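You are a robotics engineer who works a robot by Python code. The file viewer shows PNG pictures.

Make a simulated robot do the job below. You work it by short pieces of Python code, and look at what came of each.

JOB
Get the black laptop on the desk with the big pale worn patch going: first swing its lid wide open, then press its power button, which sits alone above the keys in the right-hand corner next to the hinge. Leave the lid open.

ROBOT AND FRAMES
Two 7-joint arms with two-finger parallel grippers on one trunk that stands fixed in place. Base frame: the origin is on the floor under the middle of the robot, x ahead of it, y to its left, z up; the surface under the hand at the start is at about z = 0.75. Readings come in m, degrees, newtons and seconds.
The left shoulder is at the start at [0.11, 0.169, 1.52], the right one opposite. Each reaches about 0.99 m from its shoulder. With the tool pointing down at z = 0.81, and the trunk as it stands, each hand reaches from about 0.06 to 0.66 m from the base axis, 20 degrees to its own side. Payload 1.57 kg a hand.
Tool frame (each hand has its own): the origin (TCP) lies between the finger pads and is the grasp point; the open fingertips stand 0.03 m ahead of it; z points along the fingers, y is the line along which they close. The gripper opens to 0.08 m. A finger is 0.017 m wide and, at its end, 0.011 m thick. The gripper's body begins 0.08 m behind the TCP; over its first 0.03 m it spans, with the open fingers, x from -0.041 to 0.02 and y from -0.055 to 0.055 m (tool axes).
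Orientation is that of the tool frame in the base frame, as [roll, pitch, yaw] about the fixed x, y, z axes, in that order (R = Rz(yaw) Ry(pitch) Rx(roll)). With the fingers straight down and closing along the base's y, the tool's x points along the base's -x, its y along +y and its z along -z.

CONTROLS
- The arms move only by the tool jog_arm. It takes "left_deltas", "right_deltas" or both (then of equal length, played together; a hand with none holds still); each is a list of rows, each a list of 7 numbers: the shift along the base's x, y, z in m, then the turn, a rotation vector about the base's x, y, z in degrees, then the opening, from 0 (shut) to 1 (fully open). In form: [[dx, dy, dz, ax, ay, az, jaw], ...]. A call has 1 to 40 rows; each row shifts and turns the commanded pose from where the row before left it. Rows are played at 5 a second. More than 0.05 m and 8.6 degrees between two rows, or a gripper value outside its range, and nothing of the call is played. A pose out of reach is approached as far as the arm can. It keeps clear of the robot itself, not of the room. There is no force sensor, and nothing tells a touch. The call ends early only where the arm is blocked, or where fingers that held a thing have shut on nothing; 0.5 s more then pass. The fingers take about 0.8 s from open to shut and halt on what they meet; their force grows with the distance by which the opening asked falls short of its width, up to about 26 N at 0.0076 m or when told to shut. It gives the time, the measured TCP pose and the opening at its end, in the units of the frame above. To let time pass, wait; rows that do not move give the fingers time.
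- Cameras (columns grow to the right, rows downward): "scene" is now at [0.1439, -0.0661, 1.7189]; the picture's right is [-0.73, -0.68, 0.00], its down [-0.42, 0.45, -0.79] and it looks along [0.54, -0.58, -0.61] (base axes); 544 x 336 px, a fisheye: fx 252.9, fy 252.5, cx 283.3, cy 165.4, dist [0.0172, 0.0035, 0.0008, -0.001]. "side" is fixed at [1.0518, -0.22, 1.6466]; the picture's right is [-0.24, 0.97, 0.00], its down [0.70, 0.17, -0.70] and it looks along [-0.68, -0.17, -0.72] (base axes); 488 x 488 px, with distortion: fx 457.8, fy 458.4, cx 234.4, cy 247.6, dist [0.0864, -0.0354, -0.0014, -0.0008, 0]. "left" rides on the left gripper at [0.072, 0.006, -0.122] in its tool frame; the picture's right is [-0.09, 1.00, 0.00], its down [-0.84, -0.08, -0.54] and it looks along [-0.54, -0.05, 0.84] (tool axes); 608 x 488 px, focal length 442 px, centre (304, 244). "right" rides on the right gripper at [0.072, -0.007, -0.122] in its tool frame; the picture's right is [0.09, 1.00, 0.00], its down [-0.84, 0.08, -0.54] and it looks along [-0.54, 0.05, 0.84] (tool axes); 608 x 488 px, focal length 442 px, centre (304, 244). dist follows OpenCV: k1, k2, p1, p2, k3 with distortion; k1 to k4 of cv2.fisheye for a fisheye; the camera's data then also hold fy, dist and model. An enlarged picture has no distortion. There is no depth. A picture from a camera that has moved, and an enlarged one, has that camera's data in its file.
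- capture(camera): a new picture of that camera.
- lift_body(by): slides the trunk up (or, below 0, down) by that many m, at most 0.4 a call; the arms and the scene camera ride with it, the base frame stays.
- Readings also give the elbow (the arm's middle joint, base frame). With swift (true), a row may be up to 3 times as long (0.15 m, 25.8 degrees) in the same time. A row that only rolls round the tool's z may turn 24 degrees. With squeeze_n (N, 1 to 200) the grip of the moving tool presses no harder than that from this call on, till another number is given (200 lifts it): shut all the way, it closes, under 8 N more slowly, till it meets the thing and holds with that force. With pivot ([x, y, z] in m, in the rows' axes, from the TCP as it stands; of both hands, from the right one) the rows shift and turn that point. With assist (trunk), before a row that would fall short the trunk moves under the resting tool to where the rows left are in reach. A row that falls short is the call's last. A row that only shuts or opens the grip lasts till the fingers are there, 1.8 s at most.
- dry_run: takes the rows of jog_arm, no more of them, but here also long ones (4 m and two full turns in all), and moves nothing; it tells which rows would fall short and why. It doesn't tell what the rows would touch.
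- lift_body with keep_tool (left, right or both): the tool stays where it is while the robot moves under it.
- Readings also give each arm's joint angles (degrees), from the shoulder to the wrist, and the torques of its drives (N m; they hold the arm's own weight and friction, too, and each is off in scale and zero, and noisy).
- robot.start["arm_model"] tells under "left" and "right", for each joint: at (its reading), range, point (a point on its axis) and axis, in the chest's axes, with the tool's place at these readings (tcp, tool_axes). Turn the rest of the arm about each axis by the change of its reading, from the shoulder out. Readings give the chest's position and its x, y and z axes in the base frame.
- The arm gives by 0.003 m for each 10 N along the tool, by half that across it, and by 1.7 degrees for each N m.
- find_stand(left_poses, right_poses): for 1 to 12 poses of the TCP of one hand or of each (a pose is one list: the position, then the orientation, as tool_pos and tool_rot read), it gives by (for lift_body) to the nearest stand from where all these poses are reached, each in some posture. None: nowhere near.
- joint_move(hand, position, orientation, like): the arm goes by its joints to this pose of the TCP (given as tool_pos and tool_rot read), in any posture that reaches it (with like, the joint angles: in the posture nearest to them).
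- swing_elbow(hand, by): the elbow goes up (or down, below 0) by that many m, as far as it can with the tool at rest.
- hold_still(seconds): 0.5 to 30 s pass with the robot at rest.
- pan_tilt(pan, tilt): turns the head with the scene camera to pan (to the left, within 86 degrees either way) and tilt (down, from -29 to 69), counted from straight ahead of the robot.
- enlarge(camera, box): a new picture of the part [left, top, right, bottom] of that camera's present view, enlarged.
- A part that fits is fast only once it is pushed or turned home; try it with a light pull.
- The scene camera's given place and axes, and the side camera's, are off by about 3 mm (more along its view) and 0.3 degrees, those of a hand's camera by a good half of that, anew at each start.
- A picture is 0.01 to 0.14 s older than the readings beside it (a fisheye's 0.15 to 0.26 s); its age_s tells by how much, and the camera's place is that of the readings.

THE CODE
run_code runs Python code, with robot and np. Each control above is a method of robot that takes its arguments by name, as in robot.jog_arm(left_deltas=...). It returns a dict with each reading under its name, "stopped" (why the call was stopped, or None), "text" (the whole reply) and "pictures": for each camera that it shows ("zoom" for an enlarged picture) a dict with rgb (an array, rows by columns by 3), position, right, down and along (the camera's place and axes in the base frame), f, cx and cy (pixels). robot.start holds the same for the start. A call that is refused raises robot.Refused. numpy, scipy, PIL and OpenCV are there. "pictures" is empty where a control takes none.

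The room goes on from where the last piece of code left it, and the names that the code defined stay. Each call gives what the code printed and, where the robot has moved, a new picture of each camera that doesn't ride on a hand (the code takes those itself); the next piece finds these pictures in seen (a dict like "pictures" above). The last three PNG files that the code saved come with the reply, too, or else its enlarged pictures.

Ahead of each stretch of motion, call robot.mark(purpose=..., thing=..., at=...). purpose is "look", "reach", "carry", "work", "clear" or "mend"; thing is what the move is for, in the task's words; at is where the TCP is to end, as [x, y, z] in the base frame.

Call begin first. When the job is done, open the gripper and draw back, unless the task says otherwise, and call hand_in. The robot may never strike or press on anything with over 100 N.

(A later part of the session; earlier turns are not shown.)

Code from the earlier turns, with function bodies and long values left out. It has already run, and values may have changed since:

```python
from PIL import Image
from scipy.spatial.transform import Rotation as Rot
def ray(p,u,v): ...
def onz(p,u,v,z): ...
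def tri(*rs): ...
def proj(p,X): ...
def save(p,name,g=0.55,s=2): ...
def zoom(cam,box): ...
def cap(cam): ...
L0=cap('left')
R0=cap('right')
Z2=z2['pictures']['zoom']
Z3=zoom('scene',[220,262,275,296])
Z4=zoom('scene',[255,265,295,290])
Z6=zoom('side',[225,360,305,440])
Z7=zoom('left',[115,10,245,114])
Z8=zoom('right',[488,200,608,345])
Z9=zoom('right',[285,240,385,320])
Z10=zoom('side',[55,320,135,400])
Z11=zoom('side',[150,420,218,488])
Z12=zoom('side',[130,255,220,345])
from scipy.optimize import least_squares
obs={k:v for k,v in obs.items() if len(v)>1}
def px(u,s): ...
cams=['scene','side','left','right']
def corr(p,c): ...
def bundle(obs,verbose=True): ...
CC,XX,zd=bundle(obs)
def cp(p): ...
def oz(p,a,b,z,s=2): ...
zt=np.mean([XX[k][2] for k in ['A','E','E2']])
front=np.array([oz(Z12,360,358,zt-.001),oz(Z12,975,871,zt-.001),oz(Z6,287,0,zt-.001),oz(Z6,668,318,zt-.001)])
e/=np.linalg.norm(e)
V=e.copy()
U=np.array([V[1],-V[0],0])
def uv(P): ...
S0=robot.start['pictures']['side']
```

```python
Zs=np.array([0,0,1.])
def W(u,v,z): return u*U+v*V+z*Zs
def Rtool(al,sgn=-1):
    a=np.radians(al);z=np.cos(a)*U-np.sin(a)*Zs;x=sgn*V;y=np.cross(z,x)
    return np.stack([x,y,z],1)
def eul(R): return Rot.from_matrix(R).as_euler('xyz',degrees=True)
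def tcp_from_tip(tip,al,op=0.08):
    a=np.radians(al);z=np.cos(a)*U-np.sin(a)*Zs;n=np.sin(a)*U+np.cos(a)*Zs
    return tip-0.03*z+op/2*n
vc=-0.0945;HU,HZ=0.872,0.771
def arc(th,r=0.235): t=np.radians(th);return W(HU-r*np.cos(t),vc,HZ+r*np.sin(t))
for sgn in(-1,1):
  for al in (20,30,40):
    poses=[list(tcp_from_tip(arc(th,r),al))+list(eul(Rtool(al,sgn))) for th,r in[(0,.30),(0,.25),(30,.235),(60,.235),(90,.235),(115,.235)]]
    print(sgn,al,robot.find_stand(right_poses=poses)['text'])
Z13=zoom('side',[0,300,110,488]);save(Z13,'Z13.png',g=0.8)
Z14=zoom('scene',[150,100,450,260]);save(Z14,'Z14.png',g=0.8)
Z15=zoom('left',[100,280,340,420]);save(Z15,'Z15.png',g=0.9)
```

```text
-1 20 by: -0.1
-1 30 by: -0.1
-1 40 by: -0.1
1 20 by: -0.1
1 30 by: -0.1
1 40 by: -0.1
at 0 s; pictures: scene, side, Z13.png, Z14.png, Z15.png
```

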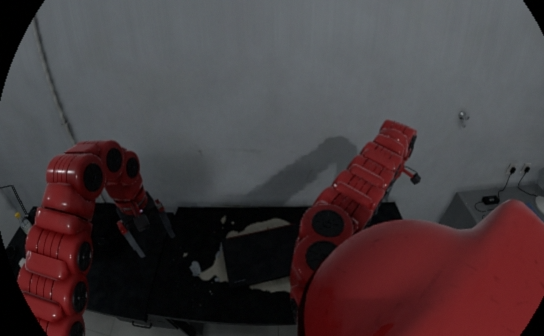

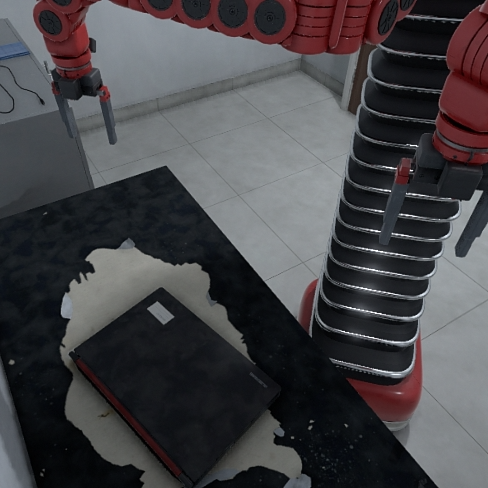

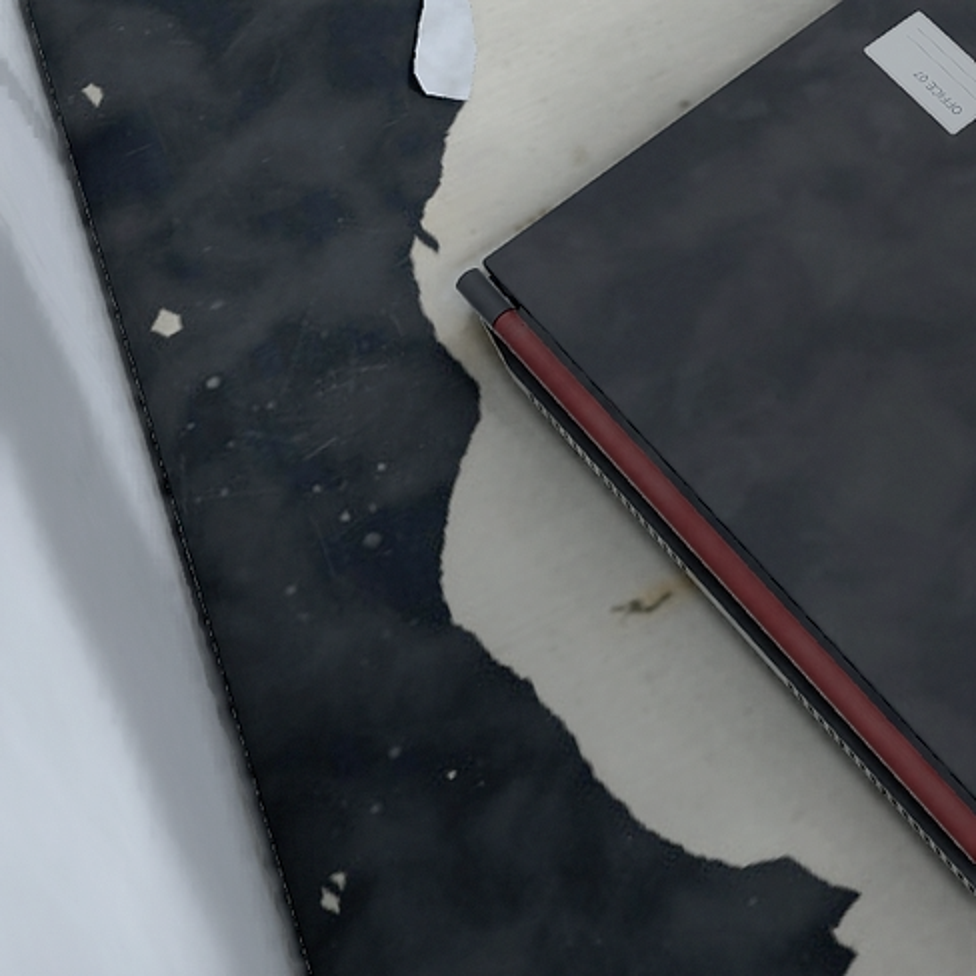

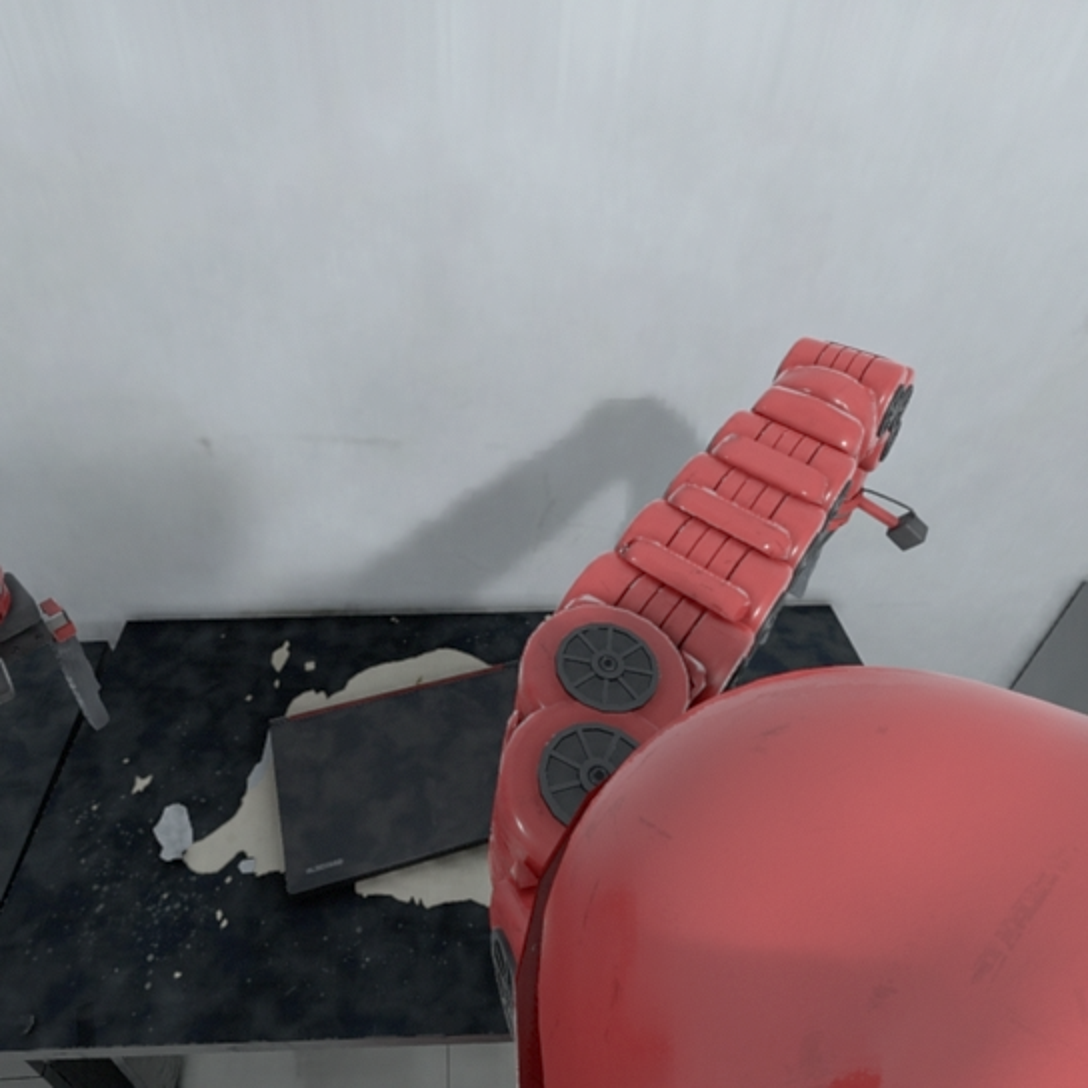

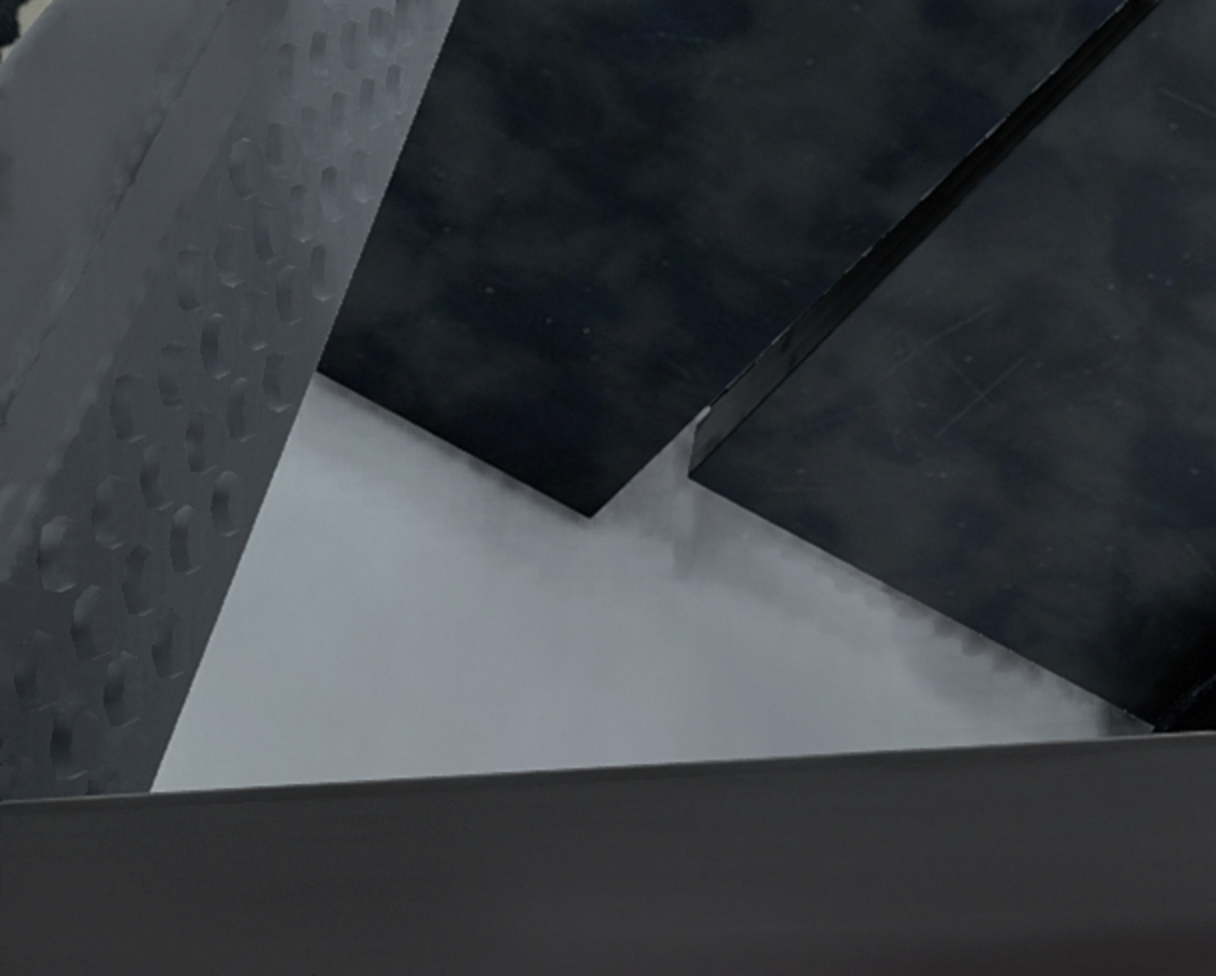

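```python
AM=robot.start['arm_model']
def fk(hand,q,chest,allp=False):
    m=AM[hand];R=np.eye(3);t=np.zeros(3);pts=[]
    for i in range(7):
        p=np.array(m['point'][i]);ax=np.array(m['axis'][i])
        pts.append(R@p+t)
        Ri=Rot.from_rotvec(ax*np.radians(q[i]-m['at'][i])).as_matrix()
        t=t+R@(p-Ri@p);R=R@Ri
    A=np.array(robot.start['chest axes']).T
    P=A@(R@np.array(m['tcp'])+t)+chest;Rt=A@R@np.array(m['tool_axes']).T
    if allp: return P,Rt,[A@p+chest for p in pts]
    return P,Rt
ch0=np.array(robot.start['chest position'])
def ik(hand,P,Rt,q0,chest,w=0.0001):
    rg=np.array(AM[hand]['range']);mid=rg.mean(1);hw=(rg[:,1]-rg[:,0])/2
    sc=np.linalg.norm(AM[hand]['axis'],axis=1)
    def r(q):
        p,R=fk(hand,q,chest)
        return np.r_[(p-P)*5,Rot.from_matrix(R@Rt.T).as_rotvec(),w*(q-q0)*sc,0.004*((q-mid)/hw)**3]
    s=least_squares(r,np.clip(q0,rg[:,0]+.1,rg[:,1]-.1),bounds=(rg[:,0],rg[:,1]))
    return s.x,np.linalg.norm(s.fun[:6])
def interp(P0,R0_,P1,R1,n):
    rv=Rot.from_matrix(R1@R0_.T).as_rotvec()
    return [(P0+(P1-P0)*s,Rot.from_rotvec(rv*s).as_matrix()@R0_) for s in np.arange(1,n+1)/n]
Pr=np.array(robot.start['right_tool_pos']);Rr=Rot.from_euler('xyz',robot.start['right_tool_rot'],degrees=True).as_matrix()
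np.set_printoptions(precision=3,suppress=True,linewidth=160)
for dz in(-0.1,-0.18,-0.25):
  for sgn in(-1,1):
    al=30;ch=ch0+[0,0,dz];q=np.array(AM['right']['at'])
    for P,R in interp(Pr+[0,0,dz],Rr,tcp_from_tip(arc(0,.29),al),Rtool(al,sgn),10): q,e=ik('right',P,R,q,ch)
    print(dz,sgn,'pre',q.round(0),round(e,4))
    for th in (0,30,60,90,116):
        q,e=ik('right',tcp_from_tip(arc(th,.24),al),Rtool(al,sgn),q,ch);print('   ',th,q.round(0),round(e,4),fk('right',q,ch,True)[2][3])
```

```text
-0.1 -1 pre [-46.  10.  25. -16.   9.  20. -36.] 0.0
    0 [-44.  10.  27. -13.   4.  16. -37.] 0.0 [ 0.414 -0.171  1.059]
    30 [-29.  23.  36. -17. -25.  18. -61.] 0.0718 [ 0.45  -0.264  1.204]
    60 [-12.  37.  36. -17. -30.   9. -94.] 0.02 [ 0.406 -0.357  1.333]
    90 [ -1.  35.  20. -12. -31.   2. -71.] 0.0001 [ 0.469 -0.342  1.339]
    116 [ 22.  28.   4.   1.   1. -10. -90.] 0.0003 [ 0.475 -0.384  1.231]
-0.1 1 pre [-35.   4.  28. -17. 164. -33. -23.] 0.5723
    0 [-141.  -10.    6.  -17.  164.  -12.   93.] 0.1812 [ 0.21  -0.16   0.965]
    30 [-141.  -15.    7.  -17.  164.  -17.   92.] 0.3831 [ 0.271 -0.199  1.018]
    60 [-87. -13.  36. -17. 154. -24.  55.] 0.1331 [ 0.354 -0.206  1.116]
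    90 [-87. -24.  33.  -6. 164. -14.  88.] 0.1841 [ 0.341 -0.289  1.193]
    116 [-93. -24.  30.  -6. 164. -11.  89.] 0.7024 [ 0.342 -0.287  1.185]
-0.18 -1 pre [-138.   -6.    4.  -17.   10.    9.   71.] 0.0
    0 [-130.   -8.    8.  -14.    9.    8.   63.] 0.0 [ 0.209 -0.15   0.879]
    30 [-123.  -12.   13.  -16.   -2.   16.   69.] 0.0001 [ 0.271 -0.186  0.925]
    60 [-114.  -19.   18.  -11.   -8.   15.   77.] 0.0 [ 0.324 -0.248  1.014]
    90 [-75. -24.  36.   3. -22.   3.  95.] 0.1809 [ 0.326 -0.315  1.119]
    116 [-84. -24.  32.   5.  -4.  -2.  78.] 0.6592 [ 0.33  -0.309  1.11 ]
-0.18 1 pre [-73.   5.  30. -17.   4.  17. 172.] 0.0787
    0 [-68.   6.  33. -15.  -4.  15. 171.] 0.0 [ 0.385 -0.117  0.99 ]
    30 [-77.   2.  36. -16.   0.  16. 172.] 0.2818 [ 0.375 -0.117  1.005]
    60 [-84.  -5.  36. -10.  20.   6. 172.] 0.5276 [ 0.359 -0.154  1.007]
    90 [-89. -24.  36.   1.  81.  -5. 172.] 0.3744 [ 0.354 -0.261  1.119]
    116 [-88. -24.  36.   1.  81.  -4. 172.] 0.7283 [ 0.354 -0.262  1.119]
-0.25 -1 pre [-75.   4.  36. -17. -14.  17.   2.] 0.2351
    0 [-79.   3.  36. -17. -14.  16.   8.] 0.0035 [ 0.374 -0.105  0.936]
    30 [-90.  -7.  36. -17. -25.  19.  44.] 0.0177 [ 0.356 -0.149  0.943]
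    60 [-88. -18.  34. -10. -21.  18.  75.] 0.0001 [ 0.347 -0.251  0.993]
    90 [-78. -24.  36.  -1. -18.   6.  91.] 0.251 [ 0.333 -0.304  1.049]
    116 [-76. -24.  36.   3. -13.  -0.  86.] 0.6746 [ 0.328 -0.312  1.049]
-0.25 1 pre [-70.   6.  36. -17.  -9.  18. 172.] 0.2445
    0 [-73.   5.  36. -17.  -6.  17. 172.] 0.1118 [ 0.385 -0.114  0.94 ]
    30 [-84.  -1.  36. -17.   7.  15. 172.] 0.4663 [ 0.363 -0.111  0.932]
    60 [-90.  -9.  36. -10.  29.   4. 172.] 0.6697 [ 0.356 -0.161  0.947]
    90 [-90. -24.  36.  -1.  79.  -5. 172.] 0.5145 [ 0.356 -0.255  1.049]
    116 [-89. -24.  36.  -0.  79.  -4. 172.] 0.7727 [ 0.355 -0.259  1.049]
at 0 s; pictures: none, as the robot has not moved
```

```python
rng=np.random.default_rng(0)
def margin(hand,q):
    rg=np.array(AM[hand]['range']);sc=np.linalg.norm(AM[hand]['axis'],axis=1)
    return (np.minimum(q-rg[:,0],rg[:,1]-q)*sc).min()
def multi(hand,P,R,ch,n=14):
    rg=np.array(AM[hand]['range']);out=[]
    for i in range(n):
        q,e=ik(hand,P,R,rng.uniform(rg[:,0],rg[:,1])*0.8,ch,w=0)
        if e<2e-3 and not any(np.abs(q-o).max()<8 for o in out): out.append(q)
    return out
for dz in(0,-0.1,-0.2):
  for sgn in(-1,1):
    al=30;ch=ch0+[0,0,dz]
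    for q in multi('right',tcp_from_tip(arc(0,.25),al),Rtool(al,sgn),ch):
        print(dz,sgn,q.round(0),round(margin('right',q)),fk('right',q,ch,True)[2][3])
        o=[]
        for th in (15,30,45,60,75,90,105,116):
            q,e=ik('right',tcp_from_tip(arc(th,.24),al),Rtool(al,sgn),q,ch);o.append((round(e,2),round(margin('right',q))))
        print('     ',[(float(a),b) for a,b in o],q.round(0))
```

```text
0 -1 [  56.   13.  -11.   -8.   -1.   16. -110.] 38 [ 0.324 -0.373  1.115]
      [(0.0, 22), (0.0, 14), (0.0, 12), (0.0, 16), (0.0, 24), (0.0, 28), (0.0, 34), (0.11, 46)] [ 22.  22.   4.   6.   1. -10. -88.]
0 -1 [  1.  -2.   3.  20. -53.  -9. -20.] 66 [ 0.166 -0.218  1.025]
      [(0.0, 46), (0.0, 33), (0.0, 23), (0.0, 19), (0.0, 22), (0.0, 29), (0.0, 45), (0.11, 46)] [ 22.  22.   4.   6.   1. -10. -88.]
0 -1 [ 53.  -1.  -3.  15.  81.  -5. 172.] 0 [ 0.159 -0.235  1.025]
      [(0.0, 19), (0.0, 0), (0.1, 0), (0.19, 0), (0.23, 0), (0.0, 0), (0.0, 27), (0.12, 0)] [ 21.  22.   6.  -5. 164.  -6. 109.]
0 -1 [-43.   5.  21.  -6.  29.  11. -49.] 31 [ 0.355 -0.185  1.094]
      [(0.0, 22), (0.0, 12), (0.0, 5), (0.0, 1), (0.0, 3), (0.0, 18), (0.0, 44), (0.12, 0)] [  24.   22.    1.   -5. -164.   -6.   78.]
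0 -1 [ -54.   -8.   23.    7.  119.    6. -107.] 25 [ 0.254 -0.302  1.117]
      [(0.0, 17), (0.0, 0), (0.06, 0), (0.05, 0), (0.0, 0), (0.28, 0), (0.58, 0), (0.81, 0)] [ -72.  -14.   36.   -6.  164.  -10. -122.]
0 -1 [ 27.  -0.  -8.  15. -93.  -4. -10.] 55 [ 0.205 -0.173  1.034]
      [(0.0, 24), (0.0, 0), (0.07, 0), (0.15, 0), (0.0, 0), (0.0, 15), (0.0, 27), (0.12, 0)] [  24.   22.    1.   -5. -164.   -6.   78.]
0 -1 [ 86.  -3. -12.   6. 114. -10.  95.] 47 [ 0.184 -0.214  1.047]
      [(0.0, 27), (0.0, 12), (0.0, 0), (0.02, 0), (0.25, 0), (0.52, 0), (0.83, 0), (1.05, 0)] [141. -18. -32.   7.  -6.  -7. 129.]
0 1 [ 71.  11. -16.  -6.  -6.  13.  61.] 40 [ 0.282 -0.376  1.109]
      [(0.0, 29), (0.0, 19), (0.0, 13), (0.0, 14), (0.0, 24), (0.0, 31), (0.0, 36), (0.11, 46)] [ 22.  22.   4.   6.   1. -10.  92.]
0 1 [53. -1. -7. 20. 34. -8. 35.] 59 [ 0.173 -0.211  1.03 ]
      [(0.0, 43), (0.0, 29), (0.0, 20), (0.0, 18), (0.0, 23), (0.0, 35), (0.0, 56), (0.11, 46)] [ 22.  22.   4.   6.   1. -10.  92.]
0 1 [ -76.  -11.   12.   12.  -42.  -18. -118.] 39 [ 0.206 -0.281  1.091]
      [(0.0, 24), (0.0, 13), (0.0, 2), (0.0, 0), (0.02, 8), (0.29, 0), (0.0, 8), (0.12, 0)] [  24.   22.    1.   -5. -164.   -6. -102.]
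0 1 [ 82.  -2. -12.   7. 115. -10. -83.] 48 [ 0.183 -0.212  1.045]
      [(0.0, 4), (0.0, 0), (0.07, 0), (0.16, 0), (0.2, 0), (0.0, 0), (0.0, 29), (0.12, 0)] [ 21.  22.   6.  -5. 164.  -6. -71.]
0 1 [   9.   -1.   -1.   12. -124.   -7. -135.] 37 [ 0.174 -0.203  1.024]
      [(0.0, 6), (0.01, 0), (0.12, 0), (0.19, 0), (0.0, 0), (0.0, 16), (0.0, 24), (0.12, 0)] [  24.   22.    1.   -5. -164.   -6. -102.]
-0.1 -1 [-92.  -2.  21. -11.  25.   8.   4.] 23 [ 0.292 -0.106  0.986]
      [(0.0, 15), (0.0, 13), (0.0, 15), (0.0, 14), (0.0, 13), (0.18, 0), (0.48, 0), (0.7, 0)] [-95. -24.  26.   6.   2.  -5.  74.]
-0.1 -1 [  63.   -5.  -25.   16. -154.    3.    1.] 10 [ 0.254 -0.126  1.01 ]
      [(0.04, 0), (0.16, 0), (0.27, 0), (0.35, 0), (0.39, 0), (0.0, 1), (0.0, 24), (0.0, 31)] [  23.   27.   -1.   -7. -131.   -3.   45.]
-0.1 -1 [-19.  -8.  17.  28. -27. -21. -11.] 36 [ 0.134 -0.329  0.987]
      [(0.0, 21), (0.0, 10), (0.0, 7), (0.0, 13), (0.0, 18), (0.0, 25), (0.0, 37), (0.0, 43)] [ 16.  23.   9.  11.   8. -18. -90.]
-0.1 -1 [ 19.  -3.   7.  19. 160.   3. 129.] 4 [ 0.125 -0.266  0.934]
      [(0.04, 0), (0.17, 0), (0.28, 0), (0.37, 0), (0.41, 0), (0.06, 0), (0.0, 14), (0.0, 18)] [ 18.  27.  10.  -9. 146.  -5. 121.]
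-0.1 1 [ -1.  -5.  20.  19. 152.   6. -10.] 12 [ 0.136 -0.343  0.982]
      [(0.04, 0), (0.16, 0), (0.27, 0), (0.36, 0), (0.4, 0), (0.06, 0), (0.0, 14), (0.0, 19)] [ 18.  27.  10.  -9. 145.  -5. -57.]
-0.1 1 [ 65.  -5. -19.  27.  16. -18.  25.] 34 [ 0.219 -0.133  0.981]
      [(0.0, 20), (0.0, 10), (0.0, 10), (0.0, 14), (0.0, 20), (0.0, 30), (0.0, 46), (0.0, 41)] [ 31.  23.  -3.  10.  -6. -17.  94.]
-0.1 1 [-32.  13.  25. -14.   0.  19. 132.] 10 [ 0.434 -0.205  1.071]
      [(0.0, 3), (0.07, 0), (0.13, 0), (0.02, 0), (0.0, 1), (0.0, 7), (0.0, 15), (0.0, 28)] [ 27.  28.   0.   2.  -5. -10.  96.]
-0.1 1 [ 88.  14. -26. -12.   6.  16.  47.] 20 [ 0.275 -0.42   1.08 ]
      [(0.0, 8), (0.0, 0), (0.0, 0), (0.0, 4), (0.0, 5), (0.0, 10), (0.0, 17), (0.0, 31)] [ 26.  27.   6.  -6. 130.  -3. -42.]
-0.1 1 [  86.   -9.  -31.   13. -150.    5.  147.] 9 [ 0.288 -0.154  1.066]
      [(0.04, 0), (0.16, 0), (0.27, 0), (0.36, 0), (0.4, 0), (0.0, 0), (0.0, 15), (0.07, 0)] [ 23.  28.  -3.  -5. -77.  -4. 172.]
-0.2 -1 [-101.   -4.   22.  -16.    4.   12.   32.] 4 [ 0.287 -0.102  0.893]
      [(0.0, 0), (0.0, 1), (0.0, 10), (0.0, 12), (0.0, 4), (0.19, 0), (0.46, 0), (0.66, 0)] [-81. -24.  33.   4.  -7.  -2.  80.]
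-0.2 -1 [ -2.  -5.  25.  36.  -5. -28. -26.] 5 [ 0.137 -0.37   0.911]
      [(0.05, 0), (0.16, 0), (0.05, 0), (0.0, 7), (0.0, 10), (0.0, 18), (0.0, 31), (0.0, 36)] [ 12.  25.  13.  14.  10. -24. -91.]
-0.2 -1 [  41.   -2.  -19.   36.   -7.  -27. -129.] 4 [ 0.234 -0.125  0.873]
      [(0.0, 0), (0.09, 0), (0.0, 0), (0.0, 9), (0.0, 14), (0.0, 21), (0.0, 34), (0.0, 34)] [ 36.  26.  -7.  13.  -9. -23. -86.]
-0.2 -1 [  85.   22.  -35.  -17.   27.   18. -120.] 0 [ 0.322 -0.41   1.096]
      [(0.17, 0), (0.28, 0), (0.28, 0), (0.31, 0), (0.27, 0), (0.02, 0), (0.0, 0), (0.09, 0)] [  24.   33.    9.   -8.   75.   -3. -172.]
-0.2 -1 [ 126.    8.  -36.  -13.   14.   12. -172.] 0 [ 0.174 -0.411  1.   ]
      [(0.2, 0), (0.37, 0), (0.5, 0), (0.46, 0), (0.49, 0), (0.63, 0), (0.86, 0), (1.03, 0)] [ 141.  -24.  -36.    1.  -77.    1. -172.]
-0.2 1 [-114.   -6.   16.  -16.    6.   11. -133.] 4 [ 0.25  -0.118  0.873]
      [(0.0, 0), (0.0, 0), (0.0, 9), (0.0, 16), (0.0, 1), (0.19, 0), (0.46, 0), (0.66, 0)] [ -81.  -24.   33.    4.   -7.   -2. -100.]
-0.2 1 [-66.   7.  35. -16.  -9.  17. 167.] 2 [ 0.398 -0.12   0.994]
      [(0.16, 0), (0.34, 0), (0.48, 0), (0.57, 0), (0.42, 0), (0.41, 0), (0.57, 0), (0.74, 0)] [-89. -24.  36.   1.  80.  -4. 172.]
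-0.2 1 [ 50.  -3. -26.  35.  -6. -25.  34.] 8 [ 0.259 -0.107  0.914]
      [(0.0, 0), (0.09, 0), (0.0, 0), (0.0, 9), (0.0, 14), (0.0, 21), (0.0, 34), (0.0, 34)] [ 36.  26.  -7.  13.  -9. -23.  94.]
-0.2 1 [134.   4. -34. -13.  10.  11.  -4.] 4 [ 0.153 -0.393  0.973]
      [(0.01, 0), (0.11, 0), (0.11, 0), (0.0, 0), (0.14, 0), (0.41, 0), (0.7, 0), (0.9, 0)] [141. -24. -35.   5.   1.  -3. -76.]
at 0 s; pictures: none, as the robot has not moved
```

```python
cmd={'right':(Pr.copy(),Rr.copy()),'left':(np.array(robot.start['left_tool_pos']),Rot.from_euler('xyz',robot.start['left_tool_rot'],degrees=True).as_matrix())}
def rows_of(hand,poses,start=None):
    P0,R0_=start or cmd[hand];rows=[]
    for P,R,j in poses:
        rows.append([*map(float,P-P0),*map(float,np.degrees(Rot.from_matrix(R@R0_.T).as_rotvec())),float(j)]);P0,R0_=P,R
    return rows
def ease(n):
    s=np.arange(1,n+1)/n;return 0.35*s+0.65*(3*s**2-2*s**3)
def bez(pts,s):
    pts=[np.array(p) for p in pts]
    while len(pts)>1: pts=[a+(b-a)*s for a,b in zip(pts,pts[1:])]
    return pts[0]
def slerp(Ra,Rb,s): return Rot.from_rotvec(Rot.from_matrix(Rb@Ra.T).as_rotvec()*s).as_matrix()@Ra
al=30
tip_pre=W(0.622-0.035,vc,0.775)
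Ppre=tcp_from_tip(tip_pre,al);Rh=Rtool(al,-1)
print(uv(Pr),uv(Ppre),np.degrees(np.linalg.norm(Rot.from_matrix(Rh@Rr.T).as_rotvec())))
app=[(bez([Pr,W(0.56,-0.33,0.93),W(0.53,-0.11,0.85),Ppre],s),slerp(Rr,Rh,s),1) for s in ease(18)]
rows=rows_of('right',app);print(np.linalg.norm(np.array(rows)[:,:3],axis=1).max(),np.linalg.norm(np.array(rows)[:,3:6],axis=1).max())
d=robot.dry_run(right_deltas=rows);print(d['text']);print(d.keys())
full=app+[(tcp_from_tip(arc(th,.24),al),Rh,1) for th in np.linspace(0,116,13)]
d=robot.dry_run(right_deltas=rows_of('right',full));print(d['text'])
q=np.array(AM['right']['at'])
for P,R,j in full:
    q,e=ik('right',P,R,q,ch0);print(q.round(0),round(e,3),uv(fk('right',q,ch0,True)[2][3]))
```

```text
[[ 0.611 -0.472  1.128]] [[ 0.581 -0.095  0.825]] 82.96082944941696
0.04376711247116649 6.088346194161613
every row is in reach
dict_keys(['stopped', 'text', 'every row is in reach', 'pictures'])
every row is in reach
[ 28.  33.  29.  -0.  -6. -31. -88.] 0.0 [[ 0.498 -0.303  1.402]]
[ 24.  34.  32.  -3.  -8. -27. -90.] 0.0 [[ 0.492 -0.295  1.41 ]]
[ 24.  35.  33.  -6. -10. -22. -91.] 0.0 [[ 0.484 -0.296  1.42 ]]
[ 26.  35.  32. -10. -10. -16. -92.] 0.0 [[ 0.48  -0.305  1.424]]
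[ 28.  34.  31. -13.  -4. -10. -99.] 0.0 [[ 0.481 -0.313  1.414]]
[  26.   32.   36.  -16.   29.   -5. -142.] 0.008 [[ 0.457 -0.32   1.385]]
[  21.   30.   36.  -16.   35.   -6. -145.] 0.144 [[ 0.478 -0.294  1.369]]
[  16.   28.   36.  -16.   46.   -7. -153.] 0.272 [[ 0.496 -0.264  1.348]]
[  10.   24.   36.  -16.   70.  -10. -172.] 0.377 [[ 0.506 -0.232  1.312]]
[ -54.    0.   35.  -17.  130.  -24. -142.] 0.274 [[ 0.432 -0.028  1.175]]
[-141.  -10.    2.  -17.  164.  -20.  -68.] 0.248 [[ 0.267 -0.066  1.066]]
[-141.   -9.    2.  -17.  164.  -17.  -71.] 0.206 [[ 0.246 -0.056  1.056]]
[-141.   -8.    3.  -17.  164.  -14.  -74.] 0.16 [[ 0.231 -0.047  1.049]]
[-141.   -7.    4.  -17.  164.  -12.  -78.] 0.124 [[ 0.222 -0.041  1.046]]
[-141.   -7.    4.  -17.  164.  -11.  -80.] 0.111 [[ 0.219 -0.037  1.045]]
[-141.   -7.    4.  -15.  164.   -8.  -81.] 0.108 [[ 0.228 -0.04   1.048]]
[-141.   -8.    4.  -13.  164.   -5.  -82.] 0.104 [[ 0.24  -0.045  1.053]]
[-141.   -9.    6.   -8.  112.   -1.  -33.] 0.0 [[ 0.254 -0.03   1.062]]
[-87.  -9.  20.  -1. 101.   4. -64.] 0.0 [[ 0.351 -0.043  1.102]]
[-104.   -7.   18.   -6.   67.    2.  -20.] 0.0 [[0.311 0.003 1.086]]
[-103.   -6.   19.   -8.   39.    3.    4.] 0.0 [[0.304 0.019 1.083]]
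[-99.  -6.  21.  -9.  22.   5.  18.] 0.0 [[0.314 0.026 1.09 ]]
[-96.  -6.  22.  -9.  10.   6.  27.] 0.0 [[0.33  0.024 1.102]]
[-93.  -7.  24.  -8.   0.   6.  36.] 0.0 [[0.35  0.013 1.116]]
[-90.  -9.  26.  -6.  -8.   5.  46.] 0.0 [[ 0.37  -0.007  1.133]]
[-85. -11.  27.  -2. -20.   2.  61.] 0.0 [[ 0.393 -0.043  1.156]]
[-50.  -0.  33.   1. -67.   3.  63.] 0.0 [[ 0.431 -0.045  1.164]]
[-30.  10.  30.   2. -94.   3.  54.] 0.0 [[ 0.477 -0.026  1.171]]
[ -14.   16.   22.    1. -107.    2.   45.] 0.0 [[ 0.521 -0.02   1.187]]
[   6.   20.    9.   -1. -117.   -1.   39.] 0.0 [[ 0.562 -0.034  1.21 ]]
[  24.   22.    1.   -5. -164.   -6.   78.] 0.118 [[ 0.575 -0.082  1.226]]
at 0 s; pictures: scene, side
```

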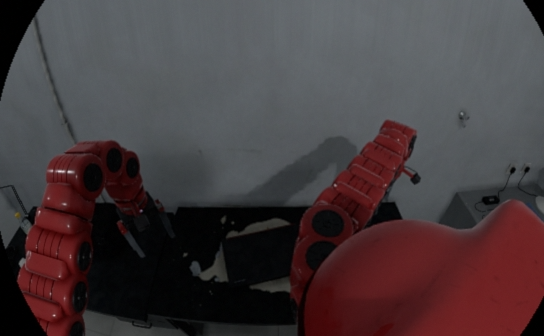

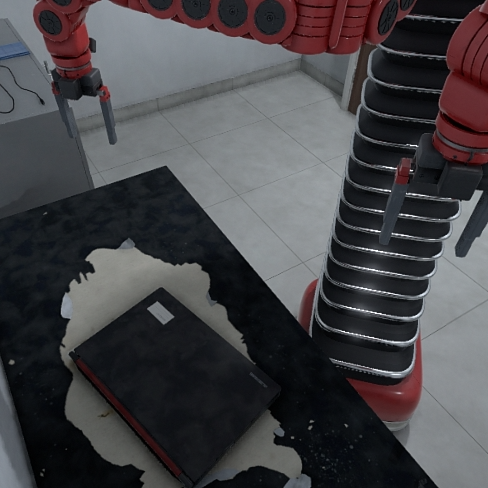

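```python
tipA=W(0.575,vc,0.812)
PA=tcp_from_tip(tipA,al)
for seed in ([1,-2,3,20,-53,-9,-20],[20,-4,2,24,-15,-14,-70],[30,-3,0,24,0,-14,-90]):
    qA,e=ik('right',PA,Rh,np.array(seed,float),ch0,w=0.0002);print(qA.round(1),e,margin('right',qA))
    q=qA
    for th in (0,15,30,45,60,75,90,105,116):
        q,e=ik('right',tcp_from_tip(arc(th,.245),al),Rh,q,ch0,w=0.0002);print('    ',th,q.round(0),round(e,3),round(margin('right',q)))
qA,e=ik('right',PA,Rh,np.array([20,-4,2,24,-15,-14,-70.]),ch0,w=0.0002)
q0=np.array(AM['right']['at'])
for s in np.linspace(0,1,11):
    P,R,pts=fk('right',q0+(qA-q0)*s,ch0,True)
    print(round(s,1),uv(P),uv(P+0.03*R[:,2]+0.04*R[:,1]),uv(P+0.03*R[:,2]-0.04*R[:,1]),uv(pts[3]))
```

```text
[ -7.3  -6.3   4.6  25.5 -44.4 -14.4 -23.6] 0.0003151926258855391 46.15273230134533
     0 [  3.  -2.   2.  20. -49.  -9. -26.] 0.001 67
     15 [ -6.  -4.  11.  26. -27. -17. -31.] 0.0 44
     30 [ -5.  -4.  17.  29. -13. -21. -33.] 0.0 30
     45 [ -1.  -1.  23.  31.   1. -24. -36.] 0.0 26
     60 [  1.   3.  26.  29.  13. -25. -41.] 0.0 20
     75 [  1.   7.  26.  26.  20. -24. -52.] 0.0 20
     90 [  2.  12.  23.  21.  20. -22. -68.] 0.0 27
     105 [ 10.  18.  14.  14.  13. -17. -85.] 0.0 44
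     116 [ 22.  22.   4.   6.   1. -10. -88.] 0.114 45
[ 17.9  -4.8  -1.   27.4 -18.6 -12.3 -70.8] 4.892708039134551e-05 38.415283594200105
     0 [ 22.  -1.  -1.  22. -19.  -9. -71.] 0.0 60
     15 [ 18.  -2.   1.  27. -13. -15. -73.] 0.0 38
     30 [ 18.  -1.   3.  31.  -8. -21. -75.] 0.0 25
     45 [ 20.   2.   5.  32.  -3. -25. -77.] 0.0 20
     60 [ 21.   6.   6.  31.   0. -28. -78.] 0.0 23
     75 [ 21.  10.   6.  28.   2. -27. -80.] 0.0 35
     90 [ 21.  13.   6.  23.   3. -24. -82.] 0.0 44
     105 [ 21.  18.   5.  15.   3. -18. -86.] 0.0 58
     116 [ 22.  22.   4.   6.   1. -10. -88.] 0.114 45
[ 29.2  -4.6  -3.2  27.5  -4.3 -12.1 -92.2] 6.186262746082921e-05 37.97824196350645
     0 [ 31.  -1.  -3.  22.  -5.  -9. -91.] 0.0 60
     15 [ 30.  -2.  -3.  27.  -4. -15. -93.] 0.0 38
     30 [ 30.  -0.  -4.  31.  -5. -21. -94.] 0.0 25
     45 [ 29.   3.  -5.  32.  -6. -25. -95.] 0.0 20
     60 [ 30.   6.  -5.  31.  -8. -27. -95.] 0.0 24
     75 [ 30.  10.  -5.  28.  -8. -27. -94.] 0.0 36
     90 [ 30.  13.  -3.  23.  -6. -24. -90.] 0.0 44
     105 [ 27.  18.  -0.  15.  -3. -18. -87.] 0.0 58
     116 [ 22.  22.   4.   6.   1. -10. -88.] 0.114 45
0.0 [[ 0.608 -0.473  1.131]] [[ 0.588 -0.438  1.101]] [[ 0.628 -0.507  1.101]] [[ 0.499 -0.311  1.4  ]]
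0.1 [[ 0.643 -0.498  1.104]] [[ 0.619 -0.474  1.067]] [[ 0.665 -0.537  1.083]] [[ 0.525 -0.289  1.352]]
0.2 [[ 0.684 -0.503  1.074]] [[ 0.657 -0.49   1.034]] [[ 0.712 -0.542  1.061]] [[ 0.538 -0.265  1.298]]
0.3 [[ 0.724 -0.484  1.038]] [[ 0.698 -0.482  0.996]] [[ 0.759 -0.519  1.032]] [[ 0.536 -0.24   1.241]]
0.4 [[ 0.755 -0.443  0.995]] [[ 0.731 -0.45   0.951]] [[ 0.796 -0.472  0.993]] [[ 0.52  -0.215  1.184]]
0.5 [[ 0.769 -0.385  0.948]] [[ 0.75  -0.398  0.903]] [[ 0.815 -0.405  0.95 ]] [[ 0.489 -0.191  1.132]]
0.6 [[ 0.762 -0.316  0.903]] [[ 0.749 -0.332  0.857]] [[ 0.81  -0.329  0.909]] [[ 0.445 -0.169  1.087]]
0.7 [[ 0.733 -0.245  0.867]] [[ 0.726 -0.26   0.82 ]] [[ 0.782 -0.251  0.876]] [[ 0.39  -0.149  1.052]]
0.8 [[ 0.687 -0.181  0.847]] [[ 0.685 -0.191  0.798]] [[ 0.735 -0.182  0.859]] [[ 0.327 -0.132  1.031]]
0.9 [[ 0.63  -0.129  0.845]] [[ 0.632 -0.134  0.795]] [[ 0.677 -0.128  0.861]] [[ 0.259 -0.119  1.024]]
1.0 [[ 0.569 -0.095  0.862]] [[ 0.575 -0.095  0.812]] [[ 0.615 -0.095  0.881]] [[ 0.192 -0.109  1.032]]
at 0 s; pictures: none, as the robot has not moved
```

```python
for tipA,aA in ((W(0.575,-0.13,0.87),35),(W(0.575,-0.11,0.86),33),(W(0.58,-0.2,0.90),40)):
    PA=tcp_from_tip(tipA,aA);RA=Rtool(aA,-1)
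    qA,e=ik('right',PA,RA,np.array([25,-2,2,28,-10,-16,-80.]),ch0,w=0.0002);print(qA.round(1),e,margin('right',qA))
    for s in np.linspace(0,1,11)[3:]:
        P,R,pts=fk('right',q0+(qA-q0)*s,ch0,True)
        print(round(s,1),uv(P),uv(P+0.03*R[:,2]+0.04*R[:,1]),uv(pts[3]))
```

```text
[ 25.7  -4.5   4.5  32.7  -0.2 -20.9 -79. ] 0.0001550781449860044 17.033157370377452
0.3 [[ 0.706 -0.504  1.058]] [[ 0.68  -0.498  1.016]] [[ 0.523 -0.265  1.245]]
0.4 [[ 0.733 -0.473  1.022]] [[ 0.709 -0.476  0.979]] [[ 0.506 -0.248  1.191]]
0.5 [[ 0.746 -0.424  0.983]] [[ 0.725 -0.433  0.938]] [[ 0.476 -0.231  1.141]]
0.6 [[ 0.742 -0.364  0.944]] [[ 0.725 -0.376  0.899]] [[ 0.435 -0.214  1.097]]
0.7 [[ 0.719 -0.297  0.914]] [[ 0.707 -0.31   0.867]] [[ 0.384 -0.198  1.063]]
0.8 [[ 0.679 -0.232  0.898]] [[ 0.672 -0.242  0.849]] [[ 0.325 -0.182  1.04 ]]
0.9 [[ 0.629 -0.175  0.899]] [[ 0.626 -0.18   0.85 ]] [[ 0.262 -0.168  1.03 ]]
1.0 [[ 0.573 -0.13   0.92 ]] [[ 0.575 -0.13   0.87 ]] [[ 0.197 -0.154  1.034]]
[ 22.7  -4.9   1.4  31.8  -6.4 -18.8 -79.8] 9.57539733181951e-05 20.70619144816989
0.3 [[ 0.718 -0.491  1.051]] [[ 0.692 -0.487  1.009]] [[ 0.529 -0.254  1.242]]
0.4 [[ 0.747 -0.453  1.012]] [[ 0.723 -0.458  0.968]] [[ 0.512 -0.233  1.186]]
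0.5 [[ 0.76  -0.397  0.969]] [[ 0.74  -0.408  0.925]] [[ 0.481 -0.212  1.134]]
0.6 [[ 0.753 -0.331  0.929]] [[ 0.737 -0.345  0.883]] [[ 0.438 -0.192  1.09 ]]
0.7 [[ 0.726 -0.262  0.898]] [[ 0.716 -0.276  0.851]] [[ 0.385 -0.174  1.056]]
0.8 [[ 0.682 -0.199  0.883]] [[ 0.677 -0.209  0.835]] [[ 0.323 -0.157  1.034]]
0.9 [[ 0.629 -0.146  0.887]] [[ 0.628 -0.152  0.837]] [[ 0.257 -0.142  1.026]]
1.0 [[ 0.572 -0.11   0.91 ]] [[ 0.575 -0.11   0.86 ]] [[ 0.19  -0.129  1.033]]
[ 40.4  -1.5  12.9  34.   22.7 -25.6 -79.7] 0.0003306917458087254 12.137310780435536
0.3 [[ 0.67  -0.547  1.083]] [[ 0.649 -0.535  1.04 ]] [[ 0.5   -0.305  1.263]]
0.4 [[ 0.69  -0.536  1.059]] [[ 0.669 -0.531  1.014]] [[ 0.482 -0.301  1.216]]
0.5 [[ 0.702 -0.508  1.031]] [[ 0.683 -0.509  0.984]] [[ 0.456 -0.295  1.172]]
0.6 [[ 0.704 -0.464  0.999]] [[ 0.687 -0.469  0.953]] [[ 0.421 -0.287  1.132]]
0.7 [[ 0.693 -0.407  0.971]] [[ 0.679 -0.414  0.923]] [[ 0.379 -0.276  1.098]]
0.8 [[ 0.668 -0.341  0.95 ]] [[ 0.658 -0.348  0.901]] [[ 0.33  -0.263  1.071]]
0.9 [[ 0.63  -0.27   0.942]] [[ 0.624 -0.275  0.892]] [[ 0.278 -0.247  1.054]]
1.0 [[ 0.583 -0.2    0.95 ]] [[ 0.58 -0.2   0.9 ]] [[ 0.222 -0.229  1.047]]
at 0 s; pictures: none, as the robot has not moved
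```

```python
tipA=W(0.575,-0.105,0.855);PA=tcp_from_tip(tipA,32);RA=Rtool(32,-1)
qA,e=ik('right',PA,RA,np.array([20,-3,3,30,-10,-17,-72.]),ch0,w=0.0002);print(qA)
robot.mark(purpose='reach',thing="laptop's lid",at=[float(x) for x in Ppre])
r=robot.joint_move(hand='right',position=[float(x) for x in PA],orientation=[float(x) for x in eul(RA)],like=[float(x) for x in qA])
print(r['text'])
def meas(r,hand='right'): return np.array(r[hand+'_tool_pos']),Rot.from_euler('xyz',r[hand+'_tool_rot'],degrees=True).as_matrix()
cmd['right']=(PA,RA);rA=r
print(PA,meas(r)[0])
R1=cap('right');R1['cam']='right';save(R1,'R1.png',g=0.6)
```

```text
[ 18.072  -5.198   1.912  31.244 -11.278 -17.702 -73.065]
t: 5.8
left_tool_pos: [0.5883, -0.0873, 1.2518]
left_tool_rot: [179.9, -0.1, -180.0]
left_opening: 0.0801
left_joint angles: [20.6, 36.4, -30.4, 5.1, 18.9, -39.5, 48.1]
left_joint torques: [0.1, 8.69, 3.22, 3.52, 0.04, 0.1, 0.09]
left_elbow: [0.4548, 0.0555, 1.4695]
right_tool_pos: [0.4417, -0.3765, 0.9033]
right_tool_rot: [-122.2, -0.1, -119.9]
right_opening: 0.0799
right_joint angles: [25.2, -9.1, 10.9, 30.3, -3.3, -12.4, -63.3]
right_joint torques: [0.41, 3.43, 0.3, 2.46, -0.04, 0.7, 0.05]
right_elbow: [0.0665, -0.2187, 1.0485]
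trunk travel left (down, up): [-0.834, 0.056]
chest position: [0.0032, -0.0014, 1.4337]
chest axes: [[1.0, 0.0, -0.0021], [0.0, 1.0, 0.0006], [0.0021, -0.0006, 1.0]]
head pan, tilt: [-46.8, 37.5]
[ 0.442 -0.377  0.905] [ 0.442 -0.377  0.903]
at 6 s; pictures: scene, side, R1.png
```

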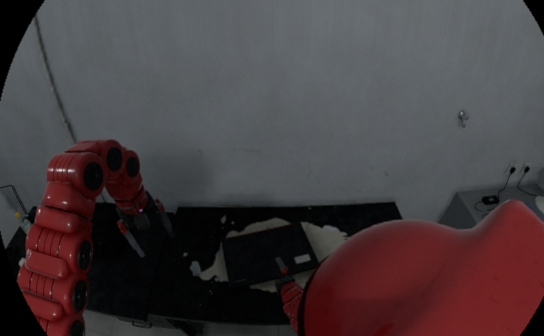

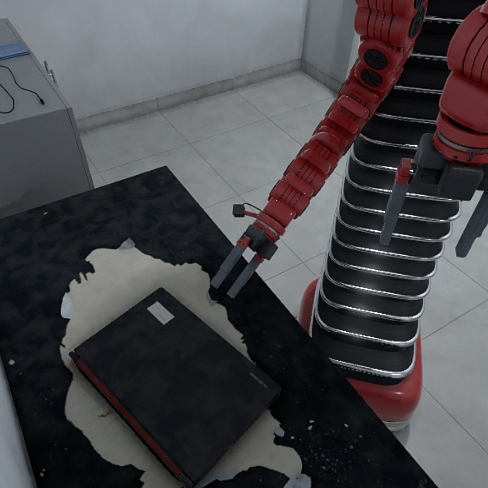

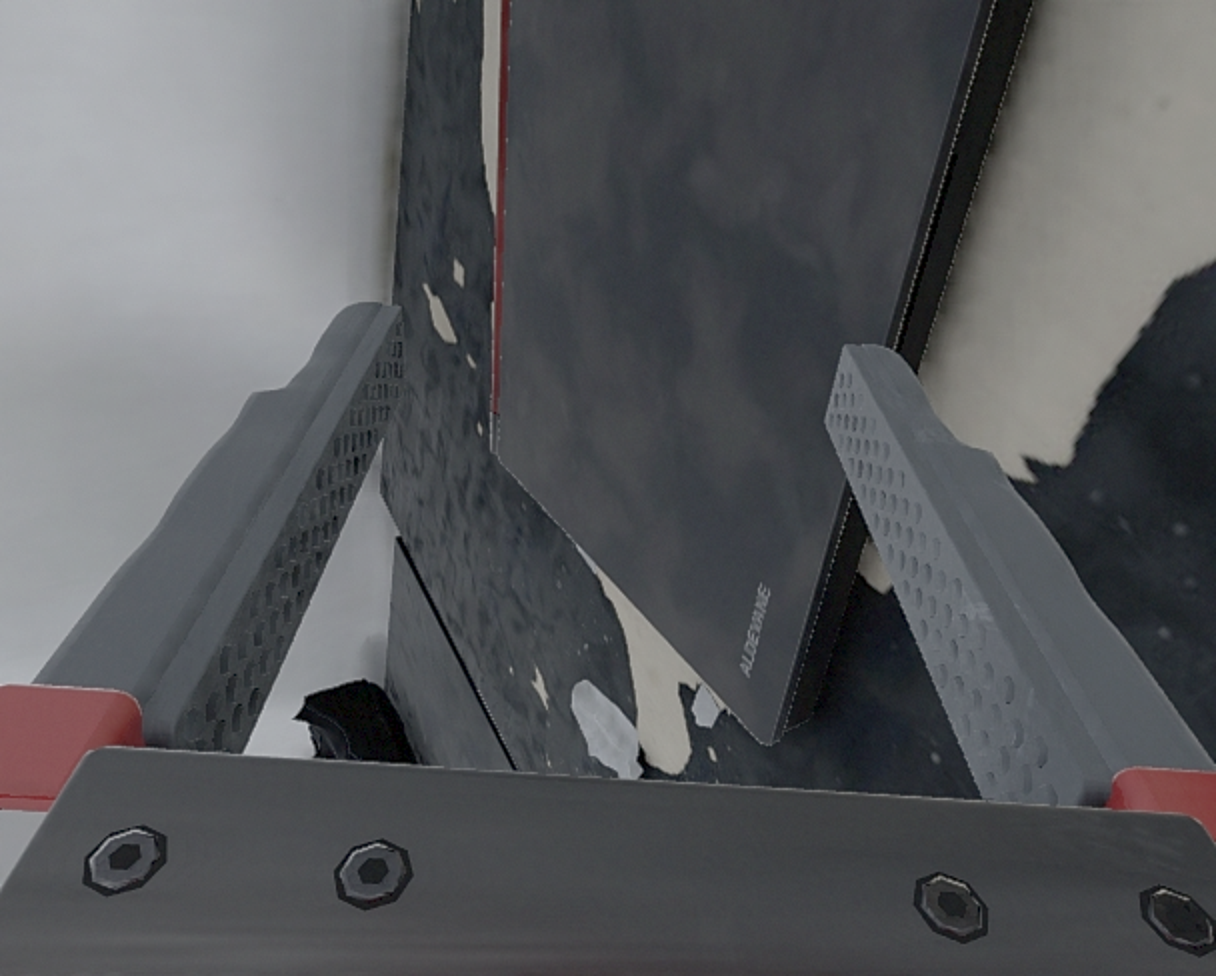

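```python
def zoom(cam,box):
    p=robot.enlarge(camera=cam,box=box)['pictures']['zoom'];p['cam']=cam;return p
def zavg(cam,box,n=3):
    ps=[zoom(cam,box) for i in range(n)];p=dict(ps[0]);p['rgb']=np.mean([x['rgb'] for x in ps],0);return p
def save2(p,name,hi=90,g=0.7,s=2):
    a=np.clip(p['rgb']/hi,0,1)**g*255
    im=Image.fromarray(a.astype(np.uint8));im.resize((int(im.width*s),int(im.height*s)),Image.BICUBIC).save(name)
Y1=zavg('right',[425,45,525,125],2);save2(Y1,'Y1.png')
Y2=zavg('right',[340,285,450,378],2);save2(Y2,'Y2.png',hi=140)
Y3=zavg('right',[400,140,540,250],2);save2(Y3,'Y3.png',hi=140)
```

```text
at 6 s; pictures: Y1.png, Y2.png, Y3.png
```

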